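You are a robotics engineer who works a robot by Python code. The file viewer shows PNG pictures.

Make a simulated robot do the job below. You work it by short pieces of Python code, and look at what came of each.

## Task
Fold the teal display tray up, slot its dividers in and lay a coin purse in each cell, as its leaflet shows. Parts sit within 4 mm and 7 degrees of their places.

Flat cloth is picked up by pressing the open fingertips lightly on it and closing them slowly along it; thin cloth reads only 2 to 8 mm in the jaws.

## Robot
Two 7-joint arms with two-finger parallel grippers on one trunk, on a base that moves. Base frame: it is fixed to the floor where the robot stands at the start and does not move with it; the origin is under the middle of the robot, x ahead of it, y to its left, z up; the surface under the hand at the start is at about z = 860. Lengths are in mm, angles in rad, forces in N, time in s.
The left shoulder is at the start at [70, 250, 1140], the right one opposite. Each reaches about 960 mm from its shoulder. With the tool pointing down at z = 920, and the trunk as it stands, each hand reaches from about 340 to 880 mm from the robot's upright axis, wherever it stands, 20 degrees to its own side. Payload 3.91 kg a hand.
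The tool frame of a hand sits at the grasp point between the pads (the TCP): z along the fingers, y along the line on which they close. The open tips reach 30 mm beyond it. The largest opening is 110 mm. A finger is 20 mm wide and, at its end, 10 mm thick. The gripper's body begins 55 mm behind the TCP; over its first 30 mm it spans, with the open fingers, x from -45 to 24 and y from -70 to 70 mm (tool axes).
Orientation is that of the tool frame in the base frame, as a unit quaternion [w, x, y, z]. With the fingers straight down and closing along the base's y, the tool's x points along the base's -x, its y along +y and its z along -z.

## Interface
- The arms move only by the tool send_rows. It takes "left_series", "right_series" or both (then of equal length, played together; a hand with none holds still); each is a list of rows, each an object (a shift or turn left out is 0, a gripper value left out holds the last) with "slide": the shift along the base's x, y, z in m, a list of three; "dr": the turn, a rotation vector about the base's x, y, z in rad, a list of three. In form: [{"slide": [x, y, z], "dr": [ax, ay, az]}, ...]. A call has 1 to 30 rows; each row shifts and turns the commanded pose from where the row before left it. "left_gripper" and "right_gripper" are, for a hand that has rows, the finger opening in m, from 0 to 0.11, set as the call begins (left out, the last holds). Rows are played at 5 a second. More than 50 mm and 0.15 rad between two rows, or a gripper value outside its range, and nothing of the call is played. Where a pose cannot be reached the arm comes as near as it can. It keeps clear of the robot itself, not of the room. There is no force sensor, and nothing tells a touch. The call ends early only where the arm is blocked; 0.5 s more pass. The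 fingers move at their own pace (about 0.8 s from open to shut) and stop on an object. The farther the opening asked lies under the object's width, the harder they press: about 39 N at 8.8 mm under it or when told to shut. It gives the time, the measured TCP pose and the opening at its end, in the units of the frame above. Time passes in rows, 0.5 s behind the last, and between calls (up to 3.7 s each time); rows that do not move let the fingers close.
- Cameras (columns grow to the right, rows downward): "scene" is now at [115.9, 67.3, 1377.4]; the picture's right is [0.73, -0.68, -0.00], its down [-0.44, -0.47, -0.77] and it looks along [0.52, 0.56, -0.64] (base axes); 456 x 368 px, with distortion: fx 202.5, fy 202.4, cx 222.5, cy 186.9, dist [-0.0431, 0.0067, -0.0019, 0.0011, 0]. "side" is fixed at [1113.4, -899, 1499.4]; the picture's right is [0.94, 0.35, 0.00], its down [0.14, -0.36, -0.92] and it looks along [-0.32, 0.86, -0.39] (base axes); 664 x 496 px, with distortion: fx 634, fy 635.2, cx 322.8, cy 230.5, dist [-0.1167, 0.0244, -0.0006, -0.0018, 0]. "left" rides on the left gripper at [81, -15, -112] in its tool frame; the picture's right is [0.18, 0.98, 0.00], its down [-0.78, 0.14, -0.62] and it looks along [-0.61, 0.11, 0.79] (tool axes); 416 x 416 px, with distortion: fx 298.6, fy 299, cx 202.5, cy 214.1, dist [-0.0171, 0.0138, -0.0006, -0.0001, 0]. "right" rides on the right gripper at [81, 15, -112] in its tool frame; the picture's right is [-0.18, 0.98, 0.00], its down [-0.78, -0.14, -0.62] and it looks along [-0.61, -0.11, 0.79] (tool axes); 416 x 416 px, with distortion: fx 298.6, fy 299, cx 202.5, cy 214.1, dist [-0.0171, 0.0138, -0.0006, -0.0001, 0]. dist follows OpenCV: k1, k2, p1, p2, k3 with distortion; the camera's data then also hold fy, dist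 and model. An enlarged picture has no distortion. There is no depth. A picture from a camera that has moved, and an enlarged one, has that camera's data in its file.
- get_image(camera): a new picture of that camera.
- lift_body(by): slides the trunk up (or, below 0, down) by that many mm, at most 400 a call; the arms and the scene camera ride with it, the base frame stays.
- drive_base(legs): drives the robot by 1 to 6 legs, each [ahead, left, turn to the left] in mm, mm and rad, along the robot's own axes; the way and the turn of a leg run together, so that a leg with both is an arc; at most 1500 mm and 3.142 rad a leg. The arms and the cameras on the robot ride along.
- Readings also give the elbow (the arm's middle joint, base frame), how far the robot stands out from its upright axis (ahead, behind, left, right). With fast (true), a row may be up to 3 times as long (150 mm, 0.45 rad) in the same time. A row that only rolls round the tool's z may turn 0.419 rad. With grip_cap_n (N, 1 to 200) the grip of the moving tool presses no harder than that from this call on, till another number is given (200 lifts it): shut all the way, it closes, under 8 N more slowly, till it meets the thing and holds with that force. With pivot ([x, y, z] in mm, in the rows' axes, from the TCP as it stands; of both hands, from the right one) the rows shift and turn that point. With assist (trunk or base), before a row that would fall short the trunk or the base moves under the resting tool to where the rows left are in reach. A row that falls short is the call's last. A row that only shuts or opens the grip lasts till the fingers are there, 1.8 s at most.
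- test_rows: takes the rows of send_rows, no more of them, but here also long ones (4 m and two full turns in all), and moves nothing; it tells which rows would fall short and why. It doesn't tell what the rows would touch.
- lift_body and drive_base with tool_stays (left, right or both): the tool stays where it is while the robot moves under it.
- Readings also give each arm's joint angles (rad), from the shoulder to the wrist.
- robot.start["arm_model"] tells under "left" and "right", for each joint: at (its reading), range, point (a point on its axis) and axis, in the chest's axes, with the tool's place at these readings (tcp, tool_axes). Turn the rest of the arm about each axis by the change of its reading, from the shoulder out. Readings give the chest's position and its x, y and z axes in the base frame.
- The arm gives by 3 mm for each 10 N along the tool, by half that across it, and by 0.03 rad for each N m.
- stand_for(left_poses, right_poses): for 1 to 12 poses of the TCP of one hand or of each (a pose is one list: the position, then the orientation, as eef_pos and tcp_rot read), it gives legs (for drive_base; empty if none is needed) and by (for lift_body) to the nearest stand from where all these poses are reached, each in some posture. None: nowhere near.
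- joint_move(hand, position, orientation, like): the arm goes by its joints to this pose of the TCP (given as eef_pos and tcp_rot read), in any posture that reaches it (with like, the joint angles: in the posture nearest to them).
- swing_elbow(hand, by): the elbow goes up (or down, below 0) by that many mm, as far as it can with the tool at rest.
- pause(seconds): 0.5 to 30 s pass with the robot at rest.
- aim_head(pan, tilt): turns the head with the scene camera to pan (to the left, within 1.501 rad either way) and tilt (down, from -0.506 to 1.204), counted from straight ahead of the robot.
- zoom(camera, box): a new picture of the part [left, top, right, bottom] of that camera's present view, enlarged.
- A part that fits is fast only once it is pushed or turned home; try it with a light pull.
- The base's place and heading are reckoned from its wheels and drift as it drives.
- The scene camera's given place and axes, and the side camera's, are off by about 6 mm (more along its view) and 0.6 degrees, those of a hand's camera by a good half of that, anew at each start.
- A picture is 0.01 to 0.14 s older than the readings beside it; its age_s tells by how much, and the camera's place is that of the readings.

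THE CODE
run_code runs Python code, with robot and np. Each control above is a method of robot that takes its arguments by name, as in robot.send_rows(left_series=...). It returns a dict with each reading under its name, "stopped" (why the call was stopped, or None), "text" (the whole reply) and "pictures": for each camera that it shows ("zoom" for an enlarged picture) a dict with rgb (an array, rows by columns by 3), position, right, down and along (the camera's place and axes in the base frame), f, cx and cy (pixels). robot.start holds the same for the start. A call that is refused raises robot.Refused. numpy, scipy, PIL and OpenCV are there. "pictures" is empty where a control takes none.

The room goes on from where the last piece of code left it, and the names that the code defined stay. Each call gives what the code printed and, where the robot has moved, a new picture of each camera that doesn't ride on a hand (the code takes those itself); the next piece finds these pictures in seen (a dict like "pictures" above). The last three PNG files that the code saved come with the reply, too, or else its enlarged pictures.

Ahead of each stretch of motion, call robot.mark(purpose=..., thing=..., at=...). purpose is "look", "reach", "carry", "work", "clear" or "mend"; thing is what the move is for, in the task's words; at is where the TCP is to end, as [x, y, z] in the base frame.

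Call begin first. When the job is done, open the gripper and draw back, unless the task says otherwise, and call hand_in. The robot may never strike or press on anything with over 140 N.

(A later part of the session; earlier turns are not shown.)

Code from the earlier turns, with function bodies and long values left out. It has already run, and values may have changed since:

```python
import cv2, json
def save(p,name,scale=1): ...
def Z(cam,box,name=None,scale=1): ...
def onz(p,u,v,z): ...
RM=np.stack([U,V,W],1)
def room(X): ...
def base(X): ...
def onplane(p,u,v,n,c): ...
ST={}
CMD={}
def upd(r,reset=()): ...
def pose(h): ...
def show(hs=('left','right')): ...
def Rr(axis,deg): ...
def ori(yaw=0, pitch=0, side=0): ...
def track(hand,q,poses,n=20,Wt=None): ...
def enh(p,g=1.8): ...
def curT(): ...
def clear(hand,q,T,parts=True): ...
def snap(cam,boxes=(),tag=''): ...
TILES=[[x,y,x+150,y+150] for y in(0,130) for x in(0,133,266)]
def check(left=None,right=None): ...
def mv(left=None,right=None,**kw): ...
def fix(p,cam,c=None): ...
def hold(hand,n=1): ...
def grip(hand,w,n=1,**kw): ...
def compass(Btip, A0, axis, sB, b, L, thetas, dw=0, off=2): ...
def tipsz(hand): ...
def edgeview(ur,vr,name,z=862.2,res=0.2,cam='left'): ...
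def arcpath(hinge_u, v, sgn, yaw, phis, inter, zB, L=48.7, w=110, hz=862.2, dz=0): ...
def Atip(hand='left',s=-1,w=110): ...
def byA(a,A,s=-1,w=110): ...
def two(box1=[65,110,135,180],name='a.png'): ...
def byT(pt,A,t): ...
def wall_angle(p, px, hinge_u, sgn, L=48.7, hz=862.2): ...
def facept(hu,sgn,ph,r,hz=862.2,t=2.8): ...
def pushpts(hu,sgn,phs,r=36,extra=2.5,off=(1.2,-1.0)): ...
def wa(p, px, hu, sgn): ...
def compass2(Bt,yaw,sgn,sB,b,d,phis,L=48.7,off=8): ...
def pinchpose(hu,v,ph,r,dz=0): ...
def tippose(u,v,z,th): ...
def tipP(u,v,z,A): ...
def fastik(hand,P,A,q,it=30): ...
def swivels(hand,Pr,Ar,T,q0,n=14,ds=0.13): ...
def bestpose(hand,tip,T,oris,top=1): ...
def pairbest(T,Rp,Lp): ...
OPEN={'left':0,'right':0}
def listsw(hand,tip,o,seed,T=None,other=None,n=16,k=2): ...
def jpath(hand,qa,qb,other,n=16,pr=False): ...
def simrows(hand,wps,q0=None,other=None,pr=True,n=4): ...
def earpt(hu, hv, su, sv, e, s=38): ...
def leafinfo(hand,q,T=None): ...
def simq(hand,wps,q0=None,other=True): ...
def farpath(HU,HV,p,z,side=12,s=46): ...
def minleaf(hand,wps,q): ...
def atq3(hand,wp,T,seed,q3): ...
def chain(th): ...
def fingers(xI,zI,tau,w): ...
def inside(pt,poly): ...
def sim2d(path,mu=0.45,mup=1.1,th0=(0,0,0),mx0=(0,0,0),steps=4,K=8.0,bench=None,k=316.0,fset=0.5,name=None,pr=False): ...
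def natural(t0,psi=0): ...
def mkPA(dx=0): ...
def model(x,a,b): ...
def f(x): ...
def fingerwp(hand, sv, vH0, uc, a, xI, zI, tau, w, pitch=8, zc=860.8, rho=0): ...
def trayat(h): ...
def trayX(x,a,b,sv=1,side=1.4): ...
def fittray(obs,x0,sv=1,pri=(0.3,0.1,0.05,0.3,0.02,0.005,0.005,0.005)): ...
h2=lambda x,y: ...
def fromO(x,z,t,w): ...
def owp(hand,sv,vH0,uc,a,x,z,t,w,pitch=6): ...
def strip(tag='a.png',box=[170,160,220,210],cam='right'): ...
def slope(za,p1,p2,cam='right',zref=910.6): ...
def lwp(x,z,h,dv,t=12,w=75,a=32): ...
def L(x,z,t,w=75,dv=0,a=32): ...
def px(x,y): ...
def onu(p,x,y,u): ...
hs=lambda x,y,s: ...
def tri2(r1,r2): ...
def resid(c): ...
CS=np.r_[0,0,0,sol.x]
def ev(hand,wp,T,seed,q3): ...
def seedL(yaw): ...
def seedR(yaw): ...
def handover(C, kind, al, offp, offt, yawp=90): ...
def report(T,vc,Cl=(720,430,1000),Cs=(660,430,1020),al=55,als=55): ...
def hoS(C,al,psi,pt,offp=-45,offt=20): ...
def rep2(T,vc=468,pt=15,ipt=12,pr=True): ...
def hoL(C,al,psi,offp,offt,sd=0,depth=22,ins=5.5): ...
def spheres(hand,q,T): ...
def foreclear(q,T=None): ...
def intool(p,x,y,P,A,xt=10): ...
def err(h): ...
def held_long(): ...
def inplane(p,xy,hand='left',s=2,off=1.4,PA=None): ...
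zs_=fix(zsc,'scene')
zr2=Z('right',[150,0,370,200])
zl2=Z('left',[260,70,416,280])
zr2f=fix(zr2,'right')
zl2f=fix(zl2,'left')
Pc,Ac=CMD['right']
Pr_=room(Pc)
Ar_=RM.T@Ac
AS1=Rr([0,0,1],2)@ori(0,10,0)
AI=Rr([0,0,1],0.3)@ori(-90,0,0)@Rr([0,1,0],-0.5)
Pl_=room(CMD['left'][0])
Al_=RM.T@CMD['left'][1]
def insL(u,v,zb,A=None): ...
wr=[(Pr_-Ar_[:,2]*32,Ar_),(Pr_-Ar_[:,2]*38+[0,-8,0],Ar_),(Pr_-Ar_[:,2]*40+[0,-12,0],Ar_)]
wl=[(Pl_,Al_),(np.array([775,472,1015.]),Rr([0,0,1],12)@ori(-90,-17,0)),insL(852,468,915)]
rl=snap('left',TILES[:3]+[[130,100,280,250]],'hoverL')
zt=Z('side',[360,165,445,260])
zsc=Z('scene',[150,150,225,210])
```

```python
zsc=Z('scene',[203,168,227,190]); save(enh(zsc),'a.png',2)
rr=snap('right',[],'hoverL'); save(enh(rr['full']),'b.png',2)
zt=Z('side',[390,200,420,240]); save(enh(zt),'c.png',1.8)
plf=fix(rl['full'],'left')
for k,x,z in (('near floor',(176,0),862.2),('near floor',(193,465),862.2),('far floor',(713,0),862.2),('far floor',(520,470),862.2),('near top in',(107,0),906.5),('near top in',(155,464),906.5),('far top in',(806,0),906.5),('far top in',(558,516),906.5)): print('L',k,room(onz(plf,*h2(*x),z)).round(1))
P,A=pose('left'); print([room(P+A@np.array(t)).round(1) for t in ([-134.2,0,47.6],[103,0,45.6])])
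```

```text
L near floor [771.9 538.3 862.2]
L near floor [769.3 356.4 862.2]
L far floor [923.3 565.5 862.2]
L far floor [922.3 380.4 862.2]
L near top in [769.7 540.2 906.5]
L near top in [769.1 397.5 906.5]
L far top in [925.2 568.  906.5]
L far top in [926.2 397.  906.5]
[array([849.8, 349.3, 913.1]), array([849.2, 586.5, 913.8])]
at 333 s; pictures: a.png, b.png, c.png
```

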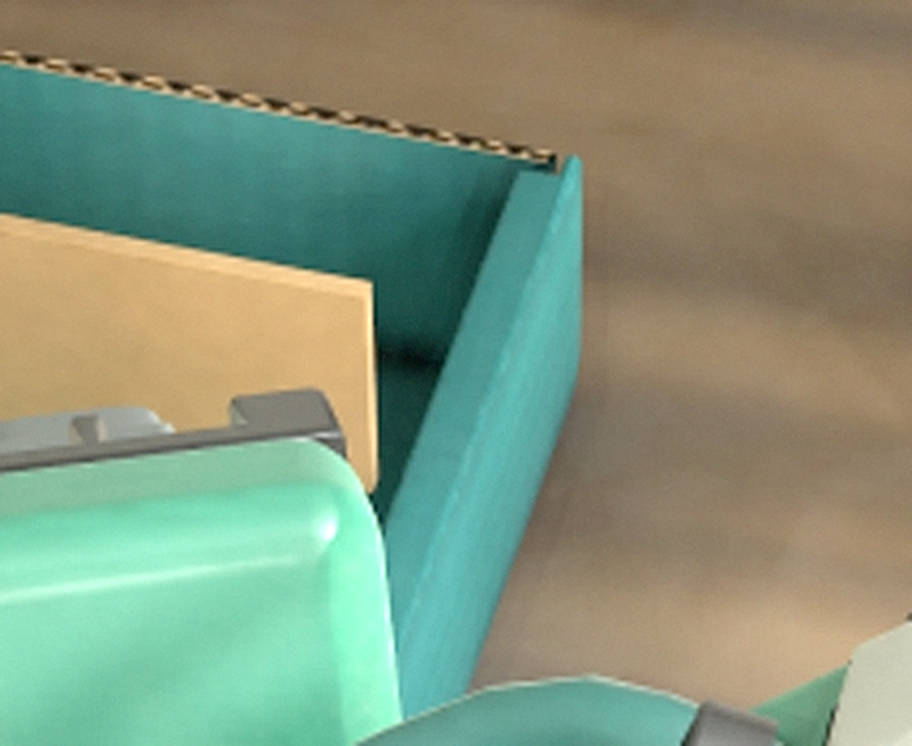

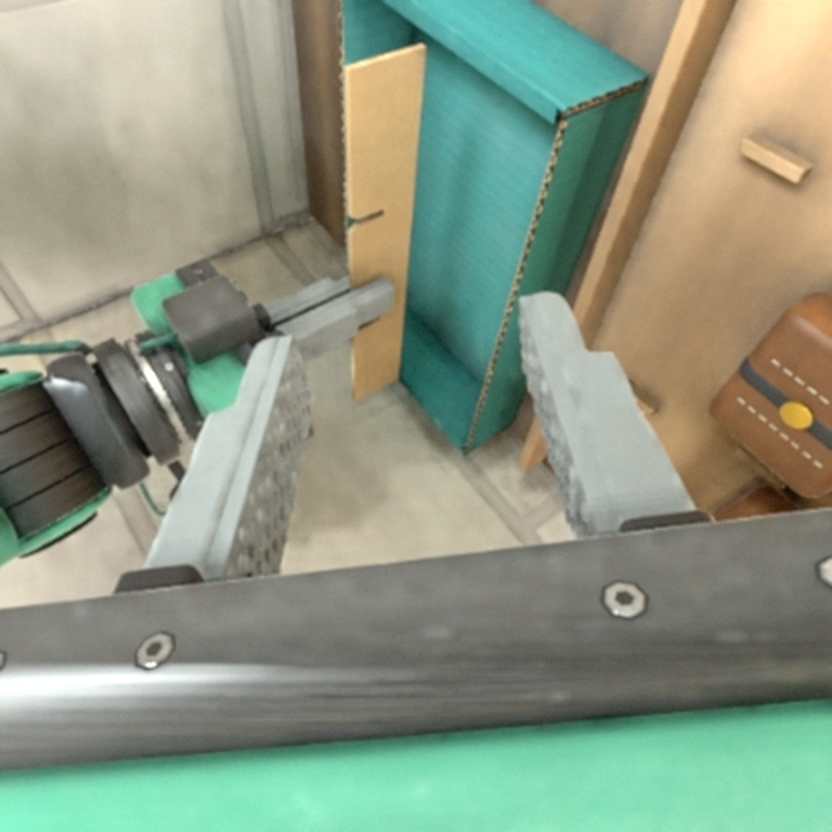

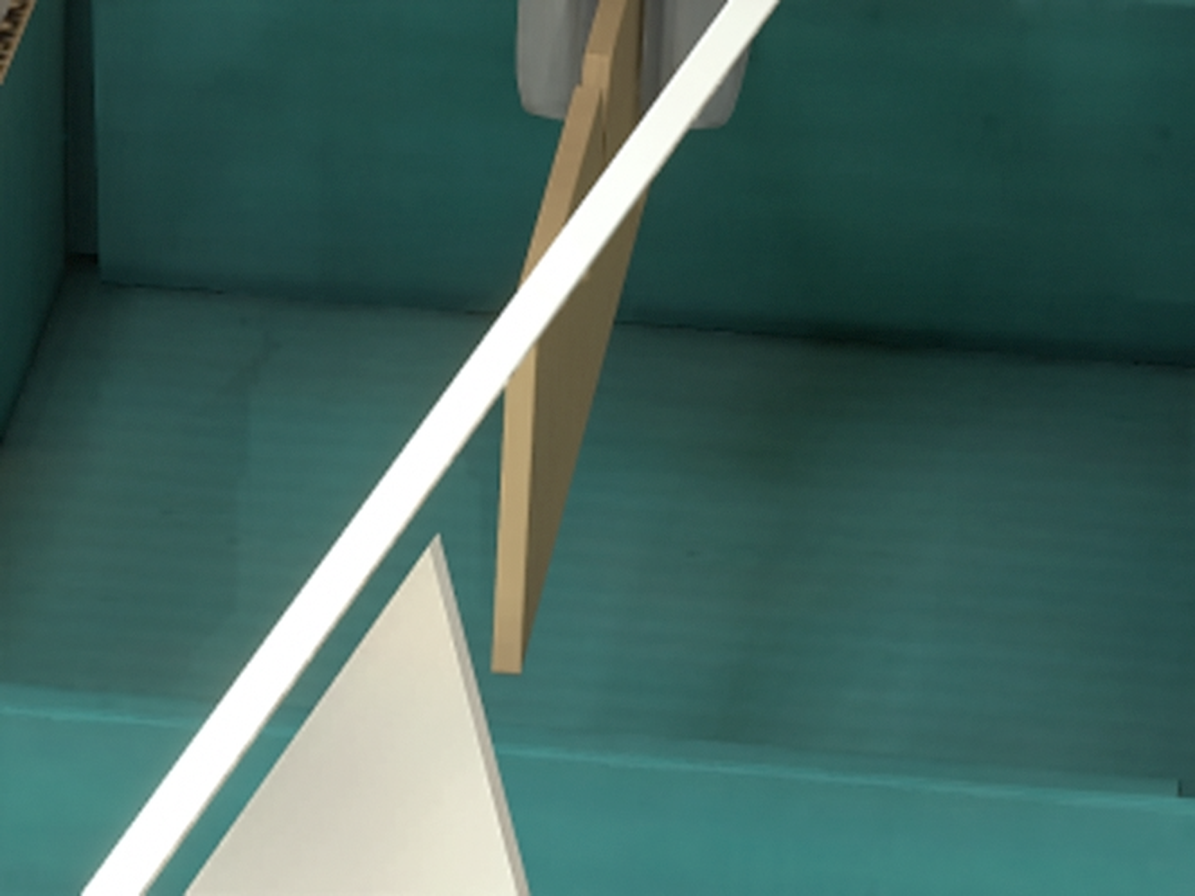

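```python
z1=Z('right',[165,0,245,80]); z2=Z('right',[168,160,248,240]); save(enh(z1),'a.png',2); save(enh(z2),'b.png',2)
zs_=fix(zsc,'scene')
print('S div bottom corner',onu(zs_,*h2(377,488),848.2).round(1),'top',onu(zs_,*h2(373,297),848.2).round(1))
for x in ((520,171),(392,520),(563,174),(408,640)): print('S strip',room(onz(zs_,*h2(*x),909)).round(1))
```

```text
S div bottom corner [848.2 350.  915. ] top [848.2 349.5 954. ]
S strip [921.3 348.7 909. ]
S strip [848.  347.9 909. ]
S strip [922.3 342.2 909. ]
S strip [826.8 339.5 909. ]
at 333 s; pictures: a.png, b.png
```

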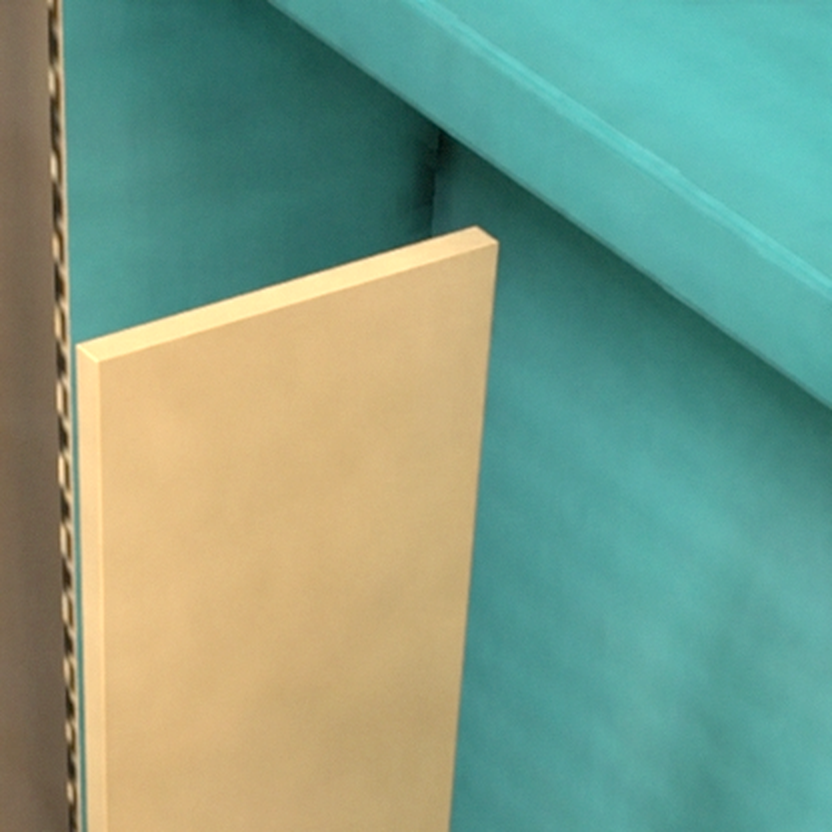

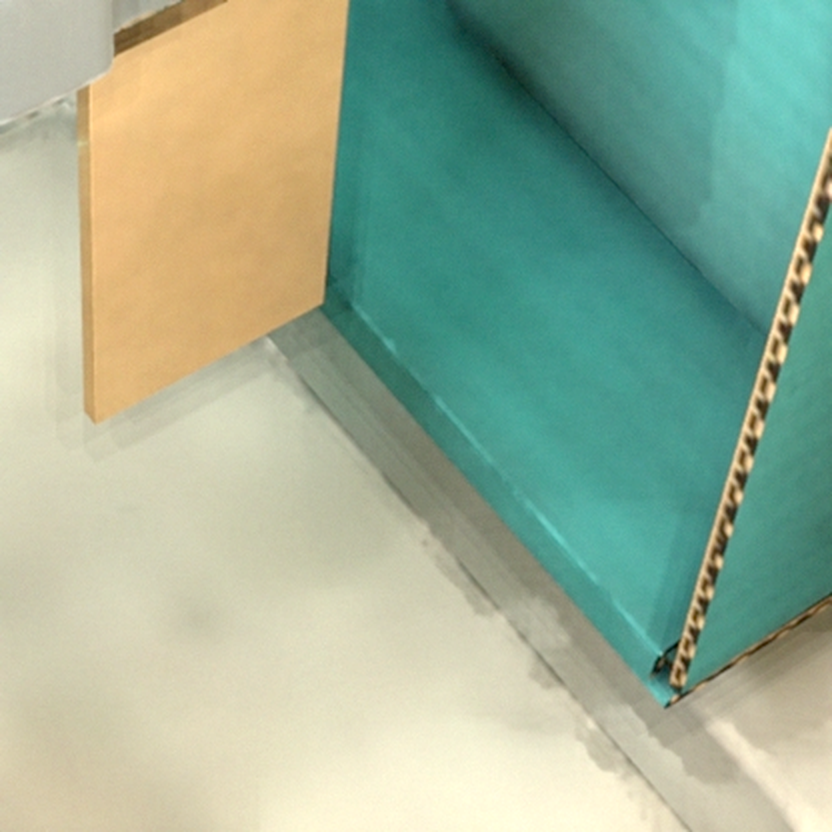

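```python
z1f=fix(z1,'right'); z2f=fix(z2,'right')
for u_ in (848.2,850):
    print(u_,'R end bot',onu(z1f,*h2(498,243),u_).round(1),'top',onu(z1f,*h2(100,362),u_).round(1),'L end bot',onu(z2f,*h2(324,303),u_).round(1),'top',onu(z2f,*h2(97,422),u_).round(1))
for z in (907.5,909):
    print(z,'R strip in',room(onz(z1f,*h2(270,0),z)).round(1),room(onz(z1f,*h2(832,412),z)).round(1),'L strip in',room(onz(z2f,*h2(345,302),z)).round(1),room(onz(z2f,*h2(660,657),z)).round(1))
print('L floor line',room(onz(z2f,*h2(500,62),862.2)).round(1),room(onz(z2f,*h2(765,335),862.2)).round(1))
```

```text
848.2 R end bot [848.2 349.5 916.6] top [848.2 349.5 956.2] L end bot [848.2 588.8 914.9] top [848.2 587.8 955.1]
850 R end bot [850.  350.6 915.1] top [850.  350.6 955.1] L end bot [850.  591.9 913.4] top [850.  590.9 954. ]
907.5 R strip in [894.6 350.3 907.5] [815.2 350.5 907.5] L strip in [852.1 598.2 907.5] [775.7 597.  907.5]
909 R strip in [892.5 349.3 909. ] [813.8 349.5 909. ] L strip in [850.3 595.2 909. ] [774.5 594.  909. ]
L floor line [873.3 591.7 862.2] [808.  590.4 862.2]
at 333 s; pictures: none, as the robot has not moved
```

```python
VV=base([0,1,0])
def onv(p,x,y,v): return room(onplane(p,x,y,VV,v))
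zt=fix(Z('side',[360,165,445,260]),'side',CS)
print('div corner',onv(zt,*hs(582,612,1.8),349.5).round(1),'div top at slot1',onv(zt,*hs(621,353,1.8),433).round(1))
print('wall top corners',onv(zt,*hs(258,617,1.8),340).round(1),onv(zt,*hs(879,668,1.8),340).round(1))
print('wall bottom corners',onv(zt,*hs(259,795,1.8),341).round(1),onv(zt,*hs(864,848,1.8),341).round(1))
print('left top corners',onv(zt,*hs(398,287,1.8),598).round(1),onv(zt,*hs(933,323,1.8),598).round(1))
print('finger tips',onv(zt,*hs(588,378,1.8),474).round(1),onv(zt,*hs(676,383,1.8),474).round(1))
```

```text
div corner [851.1 349.5 914.6] div top at slot1 [850.7 433.  954.2]
wall top corners [769.7 340.  910. ] [926.4 340.  909.9]
wall bottom corners [771.  341.  859.8] [925.7 341.  859.8]
left top corners [770.8 598.  909.1] [926.1 598.  909.6]
finger tips [838.7 474.  931.3] [862.5 474.  931.7]
at 333 s; pictures: 1096_zoom.png
```

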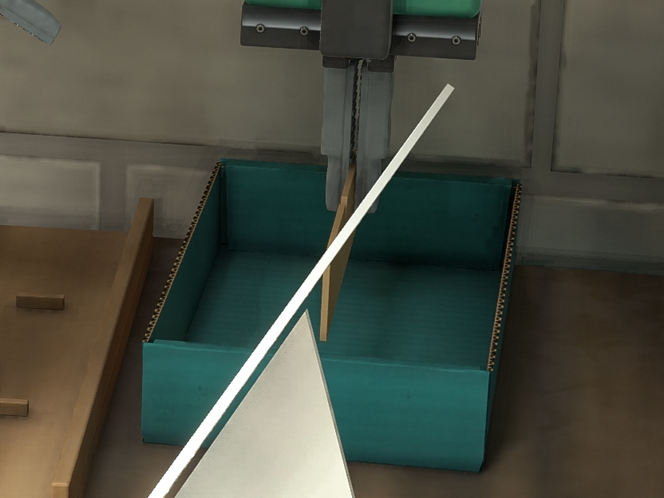

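```python
AI=Rr([0,0,1],0.0)@ori(-90,0,0)@Rr([0,1,0],-0.5)
mv(left=[insL(849.5,468,912),insL(849.5,468,900)],step=5)
z1=Z('right',[165,0,245,80]); z2=Z('right',[168,160,248,240]); save(enh(z1),'a.png',2); save(enh(z2),'b.png',2)
zt=fix(Z('side',[360,165,445,260]),'side',CS); save(enh(zt),'c.png',1.8)
```

```text
left tcp [848.7 482.7 946.6] err [-0.8 -1.3  0.1] rot [0.3 0.1 0.2] open 2.0 elbow [ 646.  288. 1388.] q [ 1.82 -0.27  2.46  1.47  1.15  0.82  0.72]
t 334.5 chest [ 192.  165. 1304.] stopped None
at 334 s; pictures: scene, side, a.png, b.png, c.png
```

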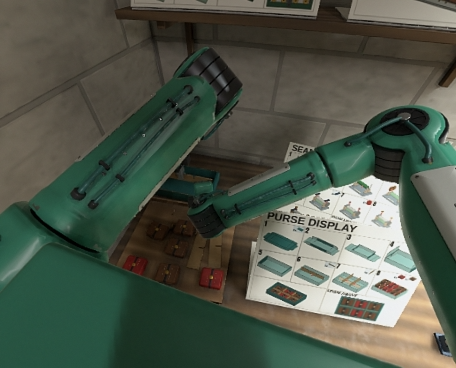

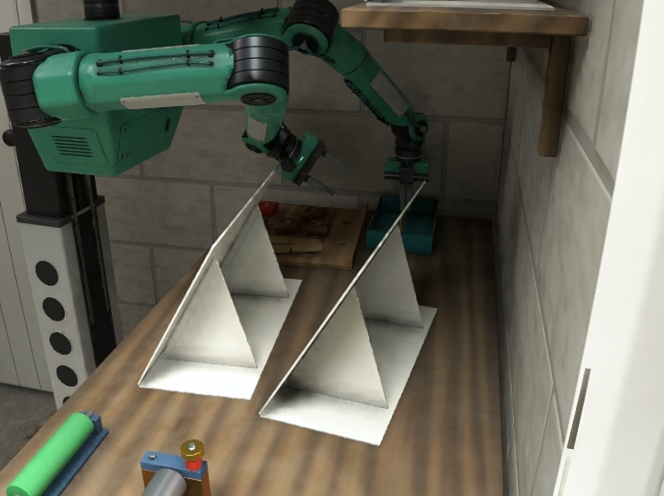

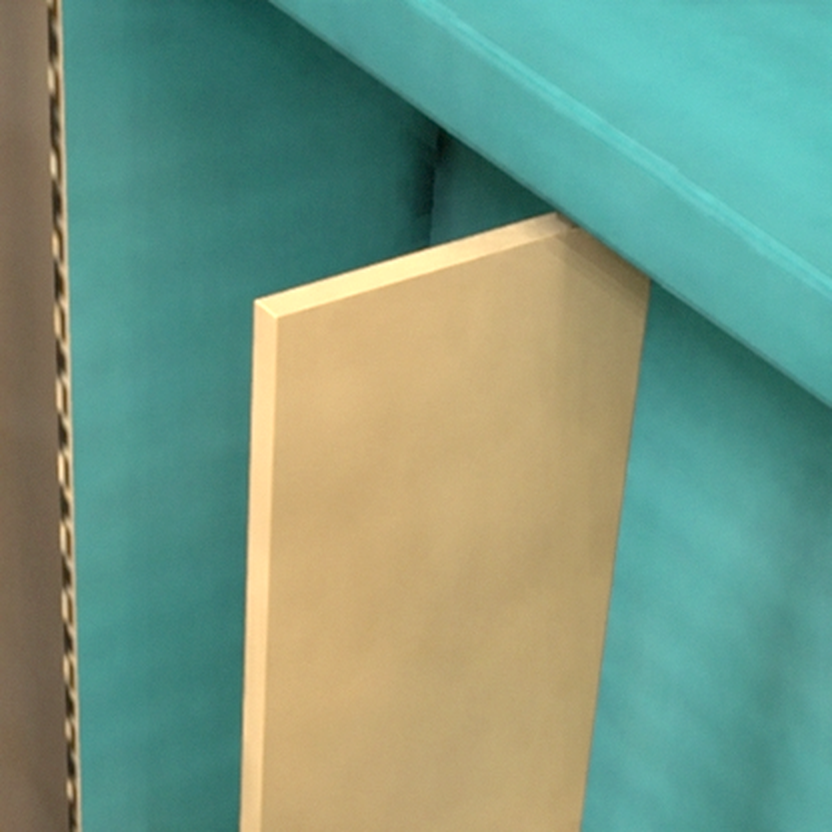

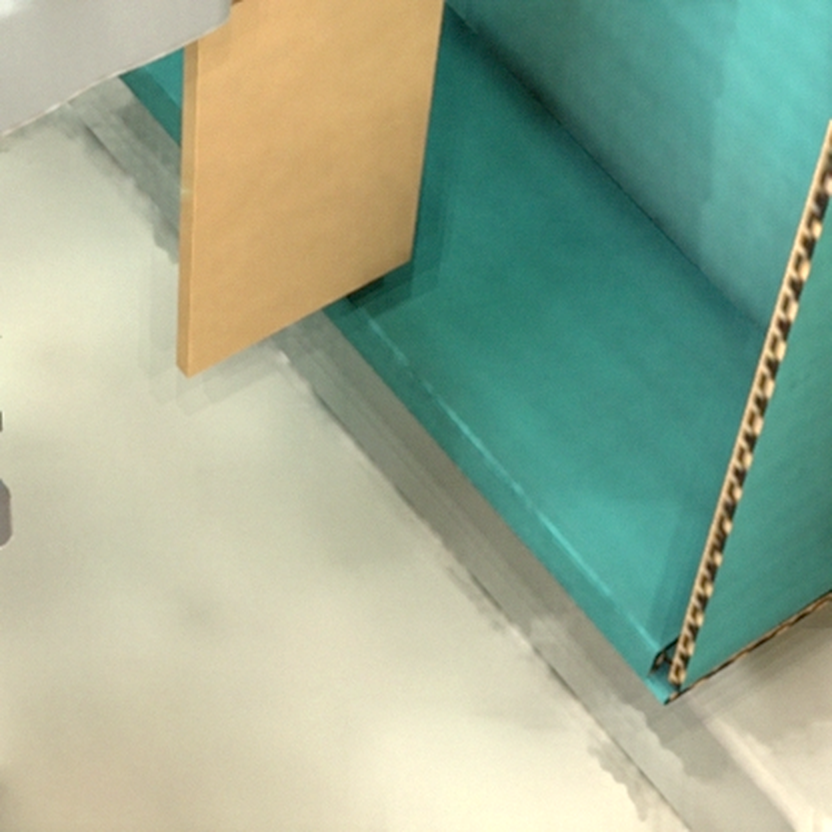

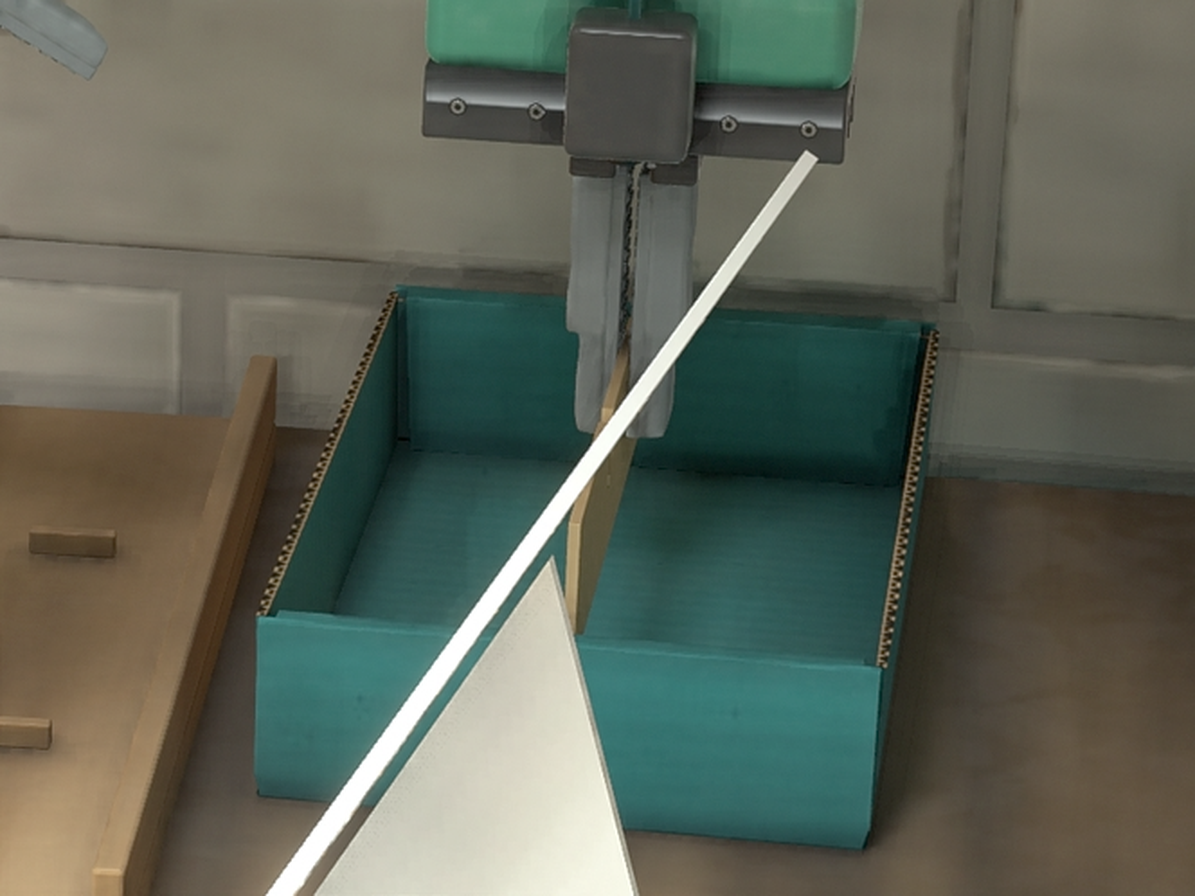

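```python
print('div top corner',onv(zt,*hs(575,523,1.8),349).round(1),'tips',onv(zt,*hs(575,430,1.8),473).round(1),onv(zt,*hs(666,435,1.8),473).round(1))
mv(left=[insL(849.2,468.6,872),(*insL(849.2,468.6,860.6),4)],step=10)
z1=Z('right',[165,0,265,100]); z2=Z('right',[168,130,268,230]); save(enh(z1),'a.png',2); save(enh(z2),'b.png',2)
zt=fix(Z('side',[360,165,445,260]),'side',CS); save(enh(zt),'c.png',1.8)
```

```text
div top corner [848.3 349.  938.8] tips [836.  473.  916.3] [860.6 473.  916.8]
left tcp [847.2 485.  908.6] err [-2.   0.4  1.5] rot [0.  0.  0.1] open 2.0 elbow [ 653.  304. 1363.] q [ 1.75 -0.24  2.48  1.42  1.16  0.78  0.72]
t 336.0 chest [ 191.  165. 1306.] stopped None
at 336 s; pictures: scene, side, a.png, b.png, c.png
```

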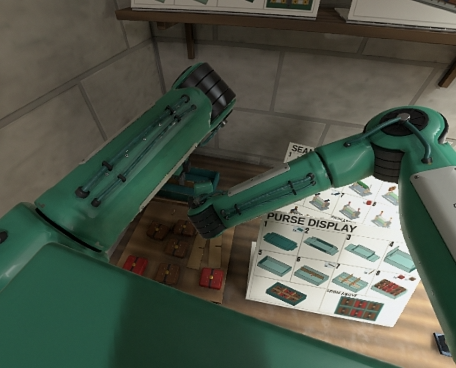

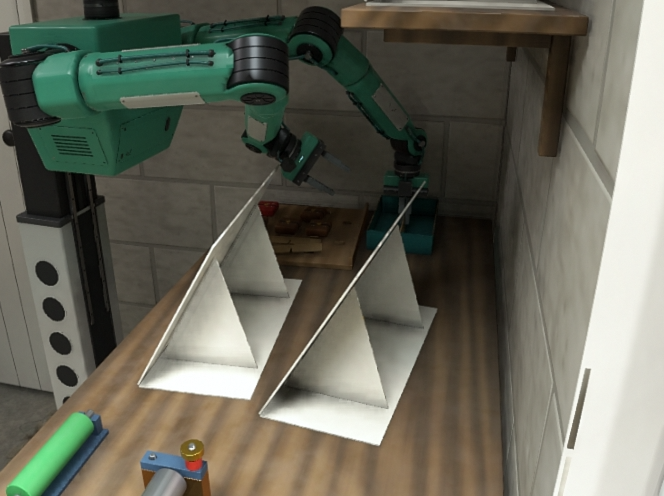

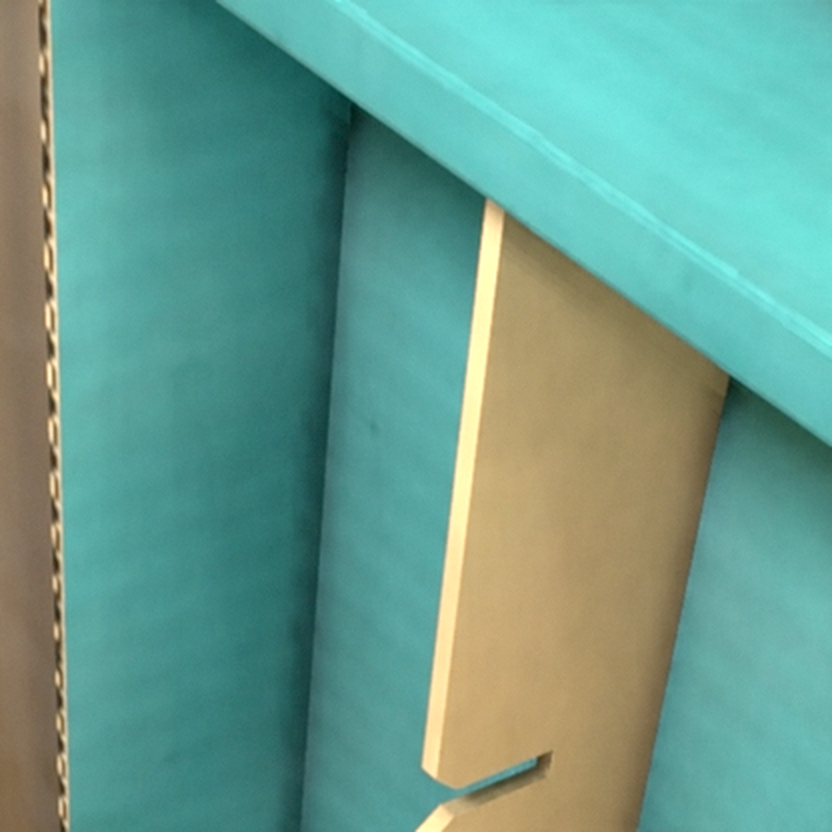

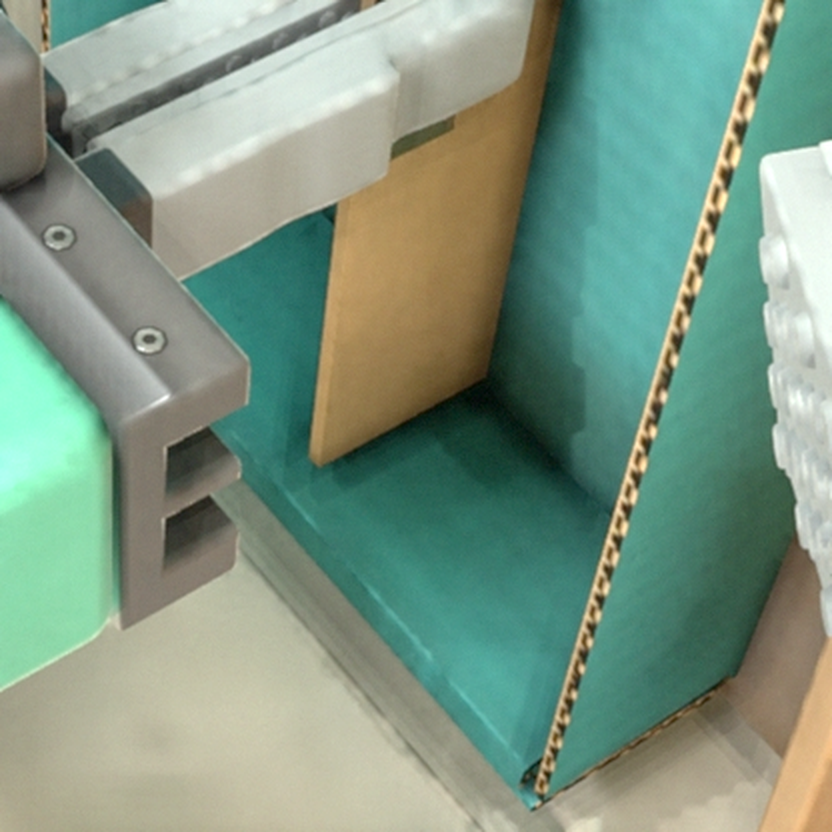

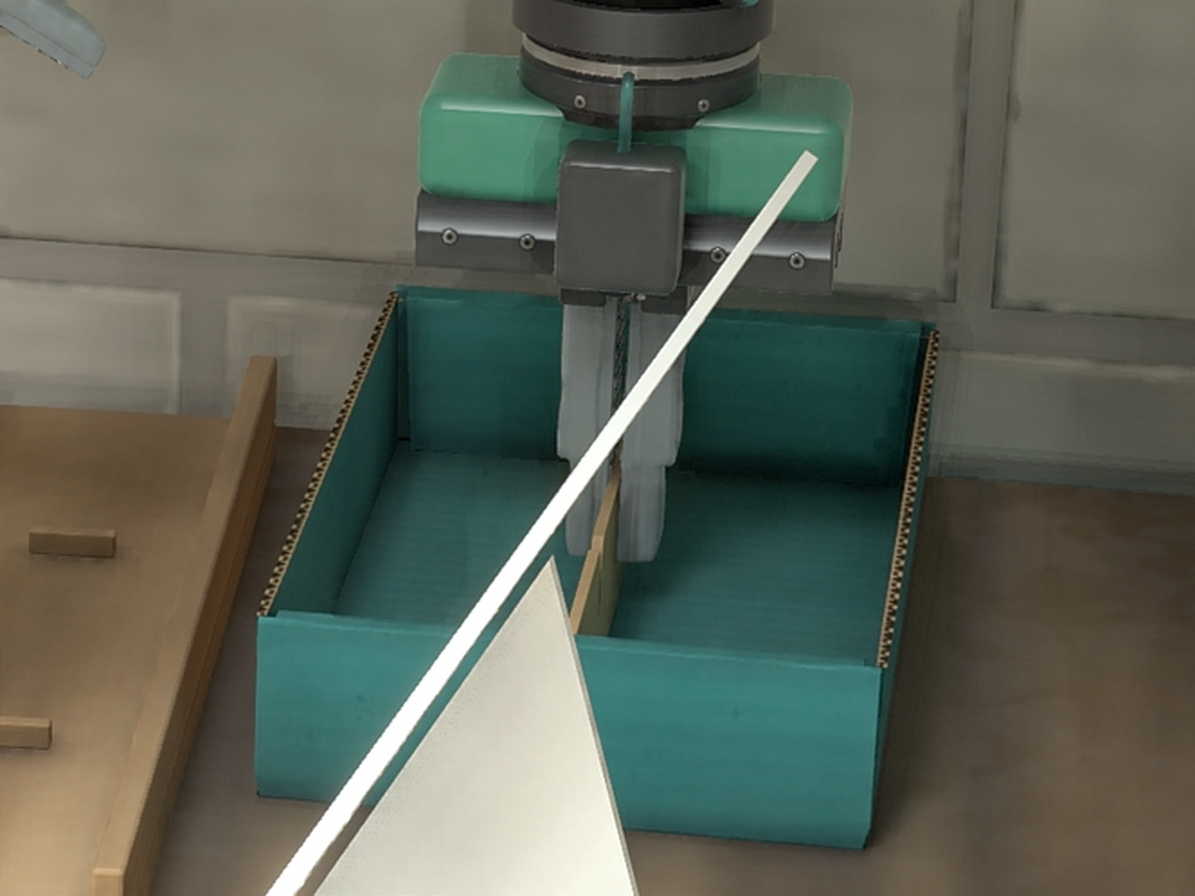

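```python
print('tips',onv(zt,*hs(567,552,1.8),475).round(1),onv(zt,*hs(658,558,1.8),475).round(1),'top edge',onv(zt,*hs(576,632,1.8),370).round(1))
robot.mark(purpose='clear',thing='long divider',at=list(base([847,485,1000])))
grip('left',10,1)
rl=snap('left',[[160,40,290,190]],'rel'); save(enh(rl['zooms'][0]),'a.png',2)
zt=fix(Z('side',[385,200,425,245]),'side',CS); save(enh(zt),'c.png',1.5)
```

```text
tips [835.1 475.  879.5] [860.1 475.  879.9] top edge [848.  370.  900.3]
left tcp [847.1 483.9 907.3] err [-2.1 -0.7  0.2] rot [-0.1  0.1  0.1] open 10.1 elbow [ 654.  301. 1359.] q [ 1.75 -0.24  2.49  1.42  1.16  0.77  0.72]
t 336.9 chest [ 192.  166. 1305.] stopped None
at 337 s; pictures: scene, side, a.png, c.png
```

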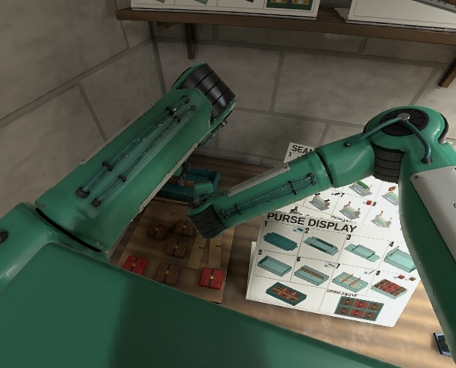

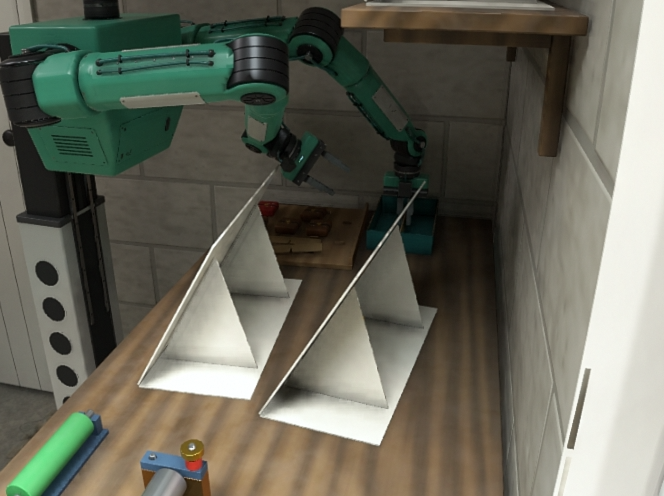

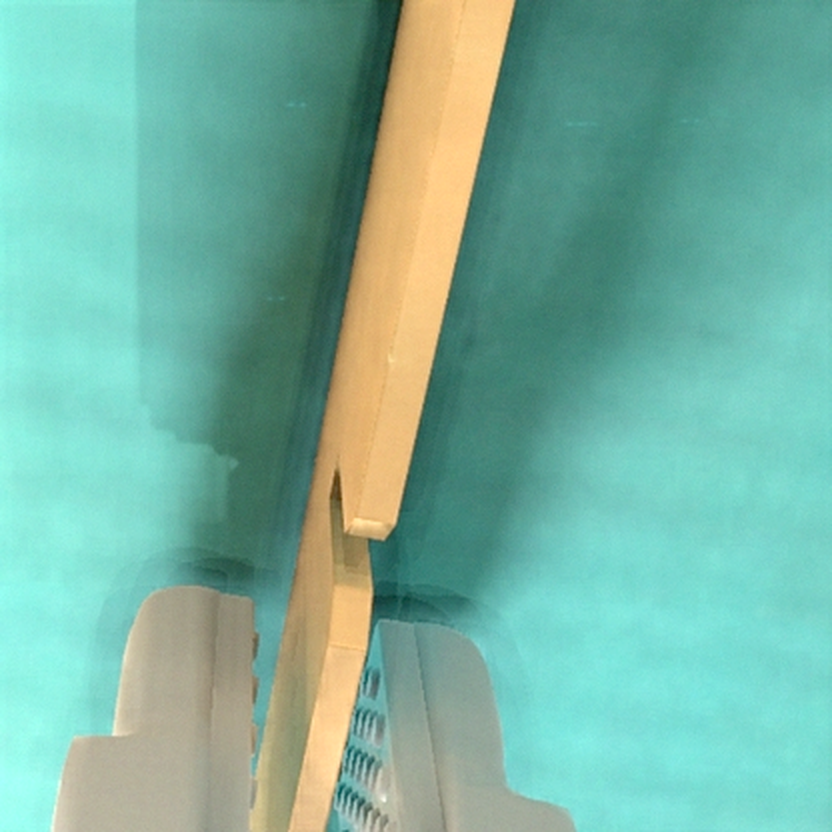

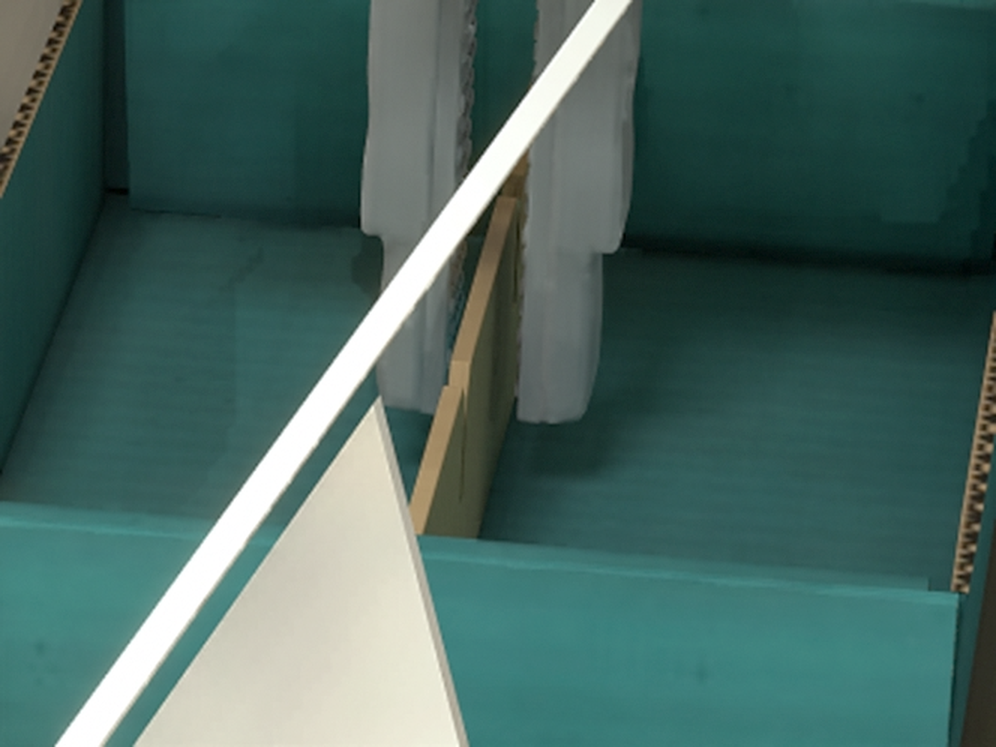

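```python
T1=curT(); T2=(T1[0]+np.array([-80,0,0]),T1[1])
def simT(hand,wps,q,T,pr=True,n=4):
    c,C=T; ps=[(C.T@(w[0]-c),C.T@w[1]) for w in wps]; out=[]
    for p_,w in zip(ps,wps):
        Q=track(hand,q,[p_],n); q=Q[-1]; ds=[clear(hand,x,T,False) for x in Q]
        m={k:min(d[0][k] for d in ds) for k in ds[0][0]}
        if pr: print('  ',hand[0],w[0].round(),q.round(2),'el',ds[-1][1][3,:3].round(),leafinfo(hand,q,T),{k:round(v) for k,v in m.items() if v<50})
    return q
qr=np.array(ST['right_joint angles']); ql=np.array(ST['left_joint angles'])
print('ride',[leafinfo('right',qr,(T1[0]+np.array([-d,0,0]),T1[1])) for d in (0,20,40,60,80)])
PT_=10
AS1=Rr([0,0,1],2)@ori(0,PT_,0)
wr=[(np.array([670,335,1045.]),Rr([0,0,1],10)@ori(88,25,0)),(np.array([650,330,1030.]),ori(60,10,0)),tipP(620,322,985,AS1)]
q=simT('right',wr,qr,T1)
print('ride',[leafinfo('right',q,(T1[0]+np.array([-d,0,0]),T1[1])) for d in (0,20,40,60,80)])
q1=simT('right',[tipP(540,322,915,AS1),tipP(540,322,871,AS1)],q,T2)
def hoS(C,al,psi,pt,offp=-42,offt=20,depth=16,ins=1.6):
    Rd=Rr([0,0,1],psi)@Rr([1,0,0],al); e,w_,n=Rd.T
    Ap=Rd@ori(0,pt,0); At=Rd@ori(0,0,-90)
    return (np.array(C)+e*offp-n*ins-Ap[:,2]*30,Ap),(np.array(C)+e*offt+w_*(50-depth),At),Rd
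for C,al,psi in (((610,400,1040),52,10),((630,395,1040),50,0),((630,405,1030),55,0)):
    p_,t_,Rd=hoS(C,al,psi,PT_); print(C,al,psi)
    q=simT('right',[tipP(545,325,920,AS1),(p_[0]-Rd[:,1]*45,p_[1]),p_],q1,T2)
    simT('left',[(np.array([849,485,960.]),AI),(np.array([790,470,1030.]),ori(-50,0,-12)),(t_[0]+[80,0,0],t_[1])],ql,T1)
```

```text
ride ['L1 25(37) L2 241(37)', 'L1 26(37) L2 257(37)', 'L1 31(37) L2 273(37)', 'L1 41(37) L2 286(33)', 'L1 53(37) L2 298(33)']
   r [ 670.  335. 1045.] [ 1.67 -0.18 -1.88  1.67  1.18 -1.28  0.19] el [ 636.  -27. 1337.] L1 62(37) L2 265(35) {'leaf': 33}
   r [ 650.  330. 1030.] [ 1.55 -0.16 -1.78  1.58  1.37 -1.39  0.67] el [ 638.  -32. 1292.] L1 84(7) L2 237(3) {}
   r [ 615.  322. 1015.] [ 1.46 -0.14 -1.75  1.68  1.27 -1.46  1.76] el [ 636.  -41. 1258.] L1 60(7) L2 220(3) {}
ride ['L1 60(7) L2 220(3)', 'L1 64(3) L2 237(3)', 'L1 67(3) L2 254(3)', 'L1 73(3) L2 271(3)', 'L1 82(3) L2 288(3)']
   r [535. 322. 945.] [ 1.36 -0.15 -1.85  1.62  1.17 -1.37  1.76] el [ 549.  -36. 1219.] L1 54(3) L2 277(3) {}
   r [535. 322. 901.] [ 1.3  -0.16 -1.9   1.56  1.12 -1.32  1.75] el [ 542.  -32. 1195.] L1 42(3) L2 271(3) {'leaf': 42}
(610, 400, 1040) 52 10
   r [540. 325. 950.] [ 1.37 -0.15 -1.84  1.61  1.18 -1.38  1.75] el [ 550.  -34. 1222.] L1 56(3) L2 278(3) {'leaf': 45}
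   r [ 572.  343. 1022.] [ 1.18  0.21 -1.6   1.77  1.2  -0.62  1.4 ] el [ 523. -176. 1155.] L1 20(9) L2 249(3) {'leaf': 20}
   r [ 567.  370. 1057.] [ 1.23  0.14 -1.56  1.76  1.2  -0.68  1.47] el [ 534. -150. 1170.] L1 38(8) L2 250(3) {'leaf': 26}
   l [849. 485. 960.] [ 1.84 -0.27  2.46  1.46  1.12  0.84  0.73] el [ 647.  292. 1392.] L1 234(3) L2 330(7) {'side': 17}
   l [ 790.  470. 1030.] [ 2.02 -0.28  2.46  1.72  1.26  1.01  1.19] el [ 623.  286. 1460.] L1 288(2) L2 349(11) {'side': 19}
   l [ 706.  424. 1067.] [ 2.16 -0.18  2.54  2.03  1.49  1.26  1.84] el [ 608.  328. 1511.] L1 262(21) L2 327(35) {'side': 31}
(630, 395, 1040) 50 0
   r [540. 325. 950.] [ 1.37 -0.15 -1.84  1.61  1.18 -1.38  1.75] el [ 550.  -34. 1222.] L1 56(3) L2 278(3) {'leaf': 45}
   r [ 583.  345. 1023.] [ 1.19  0.19 -1.6   1.8   0.93 -0.7   1.75] el [ 525. -168. 1156.] L1 35(8) L2 249(3) {'leaf': 35}
   r [ 583.  374. 1058.] [ 1.23  0.11 -1.57  1.77  0.96 -0.75  1.78] el [ 536. -140. 1173.] L1 38(3) L2 251(3) {'leaf': 38}
   l [849. 485. 960.] [ 1.84 -0.27  2.46  1.46  1.12  0.84  0.73] el [ 647.  292. 1392.] L1 234(3) L2 330(7) {'side': 17}
   l [ 790.  470. 1030.] [ 2.02 -0.28  2.46  1.72  1.26  1.01  1.19] el [ 623.  286. 1460.] L1 288(2) L2 349(11) {'side': 19}
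   l [ 730.  417. 1066.] [ 2.11 -0.17  2.54  1.89  1.39  1.34  1.83] el [ 618.  329. 1495.] L1 267(21) L2 313(35) {'side': 31}
(630, 405, 1030) 55 0
   r [540. 325. 950.] [ 1.37 -0.15 -1.84  1.61  1.18 -1.38  1.75] el [ 550.  -34. 1222.] L1 56(3) L2 278(3) {'leaf': 45}
   r [ 583.  356. 1009.] [ 1.13  0.18 -1.61  1.76  0.87 -0.59  1.76] el [ 516. -165. 1135.] L1 23(8) L2 246(3) {'leaf': 24}
   r [ 583.  382. 1046.] [ 1.18  0.12 -1.57  1.75  0.9  -0.65  1.79] el [ 528. -141. 1152.] L1 35(3) L2 248(3) {'leaf': 27}
   l [849. 485. 960.] [ 1.84 -0.27  2.46  1.46  1.12  0.84  0.73] el [ 647.  292. 1392.] L1 234(3) L2 330(7) {'side': 17}
   l [ 790.  470. 1030.] [ 2.02 -0.28  2.46  1.72  1.26  1.01  1.19] el [ 623.  286. 1460.] L1 288(2) L2 349(11) {'side': 19}
   l [ 730.  425. 1058.] [ 2.1  -0.21  2.52  1.9   1.39  1.28  1.84] el [ 617.  316. 1491.] L1 266(21) L2 319(35) {'side': 37}
at 337 s; pictures: none, as the robot has not moved
```

```python
CS_=(630,395,1050); pS,tS,RdS=hoS(CS_,50,0,PT_)
Pl_=room(CMD['left'][0])
wl=[(Pl_+[0,0,50],AI,17),(np.array([795,468,1030.]),ori(-50,0,-12)),(tS[0]+[80,0,0],tS[1])]
wr=[(np.array([670,335,1045.]),Rr([0,0,1],10)@ori(88,25,0)),(np.array([650,330,1030.]),ori(60,10,0)),tipP(620,322,985,AS1)]
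OPEN['left']=26; OPEN['right']=50
check(wl,wr)
robot.mark(purpose='reach',thing='first short divider',at=list(base(tipP(540,322,871,AS1)[0])))
if mv(left=wl,right=wr,lg=26,rg=50,step=35,rstep=0.14):
    print(ST['robot x, y, heading'])
    Z('side',[360,165,445,260],'a.png',1.5)
```

```text
left q_end [ 2.13 -0.18  2.53  1.9   1.38  1.35  1.84] {'side': 17}
right q_end [ 1.45 -0.13 -1.74  1.68  1.26 -1.47  1.76] {'leaf': 31}
arm-arm 48
left tcp [ 726.3  416.3 1075.9] err [-3.7 -0.5 -0.1] rot [ 0.  0. -0.] open 26.0 elbow [ 608.  322. 1507.] q [ 2.14 -0.2   2.52  1.92  1.38  1.36  1.83]
right tcp [ 615.8  323.8 1015.7] err [1.  2.  1.2] rot [ 0.  -0.3  0.1] open 49.9 elbow [ 633.  -40. 1254.] q [ 1.45 -0.14 -1.73  1.69  1.25 -1.48  1.77]
t 341.1 chest [ 191.  166. 1304.] stopped None
[163.1, 192.5, 0.076]
at 341 s; pictures: scene, side, a.png
```

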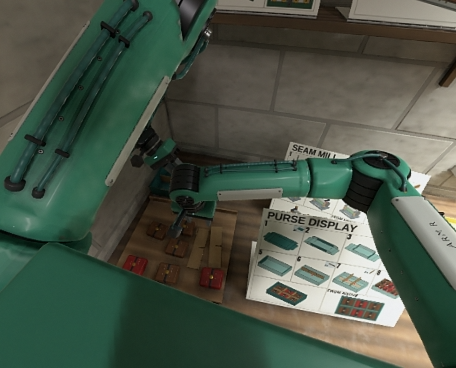

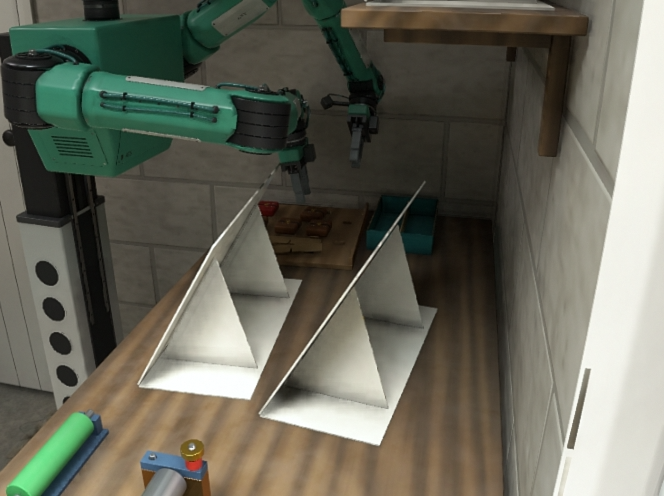

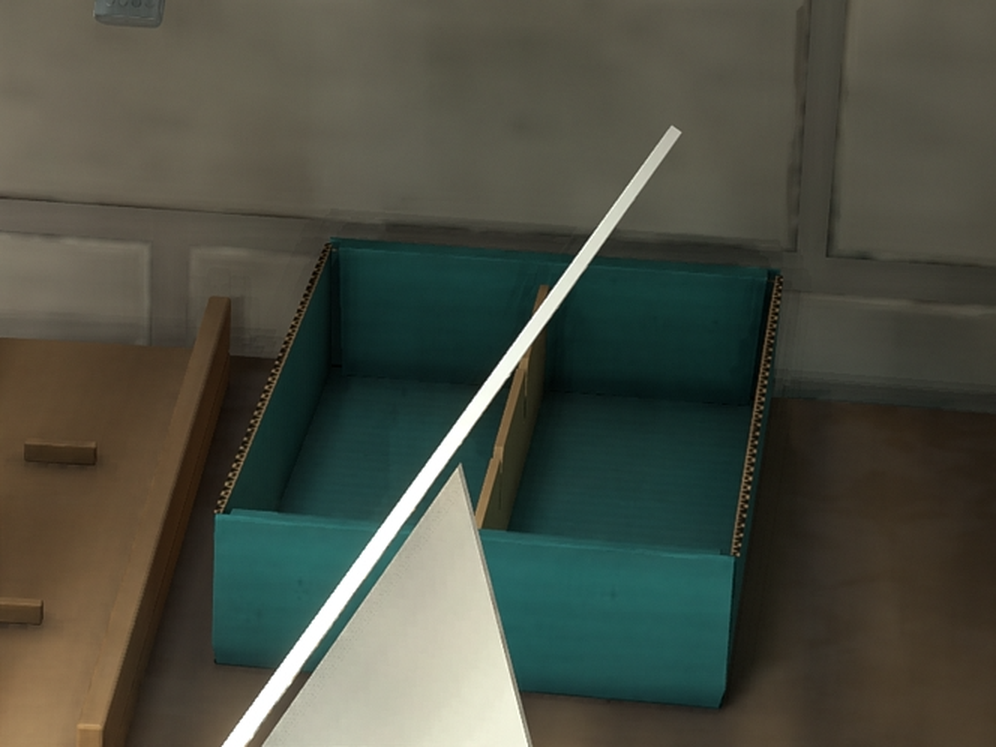

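```python
def buttons(p):
    a=p['rgb'].astype(int); m=((a[...,0]>1.0*a[...,1])&(a[...,1]>1.9*a[...,2]+10)&(a[...,1]>0.62*a[...,0])&(a[...,1]>50)).astype(np.uint8)
    m=cv2.morphologyEx(m,cv2.MORPH_CLOSE,np.ones((5,5),np.uint8)); n,lab,st,ce=cv2.connectedComponentsWithStats(m)
    out=[]
    for i in range(1,n):
        if st[i,4]>25:
            cs,_=cv2.findContours((lab==i).astype(np.uint8),cv2.RETR_EXTERNAL,cv2.CHAIN_APPROX_NONE); M=cv2.moments(cv2.convexHull(cs[0]))
            if M['m00']>0: out.append((M['m10']/M['m00'],M['m01']/M['m00'],int(st[i,4])))
    return out
def btn_room(p,z=894): return [(room(onz(p,x,y,z))[:2].round(1).tolist(),a) for x,y,a in buttons(p)]
zb0=fix(Z('scene',[115,205,240,305]),'scene'); print('before',btn_room(zb0))
r=robot.drive_base(legs=[[-79.8,-5.2,0]]); upd(r,('left','right')); print(r['text'][:300]); show(); print(ST['robot x, y, heading'],room([*ST['robot x, y, heading'][:2],0]))
zb1=fix(Z('scene',[125,190,250,290]),'scene'); print('after',btn_room(zb1)); save(enh(zb1),'a.png',2)
rr=snap('right',[],'preS1'); save(enh(rr['full']),'b.png',2)
```

```text
before [([639.8, 395.4], 63), ([603.2, 484.8], 68), ([559.4, 393.6], 84), ([468.2, 500.2], 96), ([473.5, 388.7], 126), ([493.7, 252.3], 118)]
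time_s: 342.8
left_eef_pos: [582.2, 505.8, 1076.2]
left_tcp_rot: [0.023, -0.067, 0.937, -0.342]
left_opening: 26.0
left_joint angles: [2.136, -0.195, 2.517, 1.915, 1.382, 1.363, 1.834]
left_elbow: [474.9, 392.6, 1499.2]
right_eef_pos: [485.0, 398.0, 1014.1]
right_tcp_rot: [0.087, -0.091, 0.992, 0.00
left tcp [ 648.3  417.7 1076.2] err [0. 0. 0.] rot [0. 0. 0.] open 26.0 elbow [ 526.  321. 1499.] q [ 2.14 -0.2   2.52  1.92  1.38  1.36  1.83]
right tcp [ 536.8  324.8 1014.1] err [0. 0. 0.] rot [0. 0. 0.] open 49.9 elbow [ 555.  -39. 1252.] q [ 1.45 -0.14 -1.73  1.69  1.26 -1.48  1.76]
t 342.8 chest [ 112.  166. 1304.] stopped None
[80.0, 175.1, 0.077] [104.14 161.91   0.  ]
after [([605.3, 484.7], 62), ([561.3, 394.0], 66), ([470.7, 501.0], 73), ([475.8, 389.1], 89), ([496.2, 253.4], 83)]
at 343 s; pictures: scene, side, a.png, b.png
```

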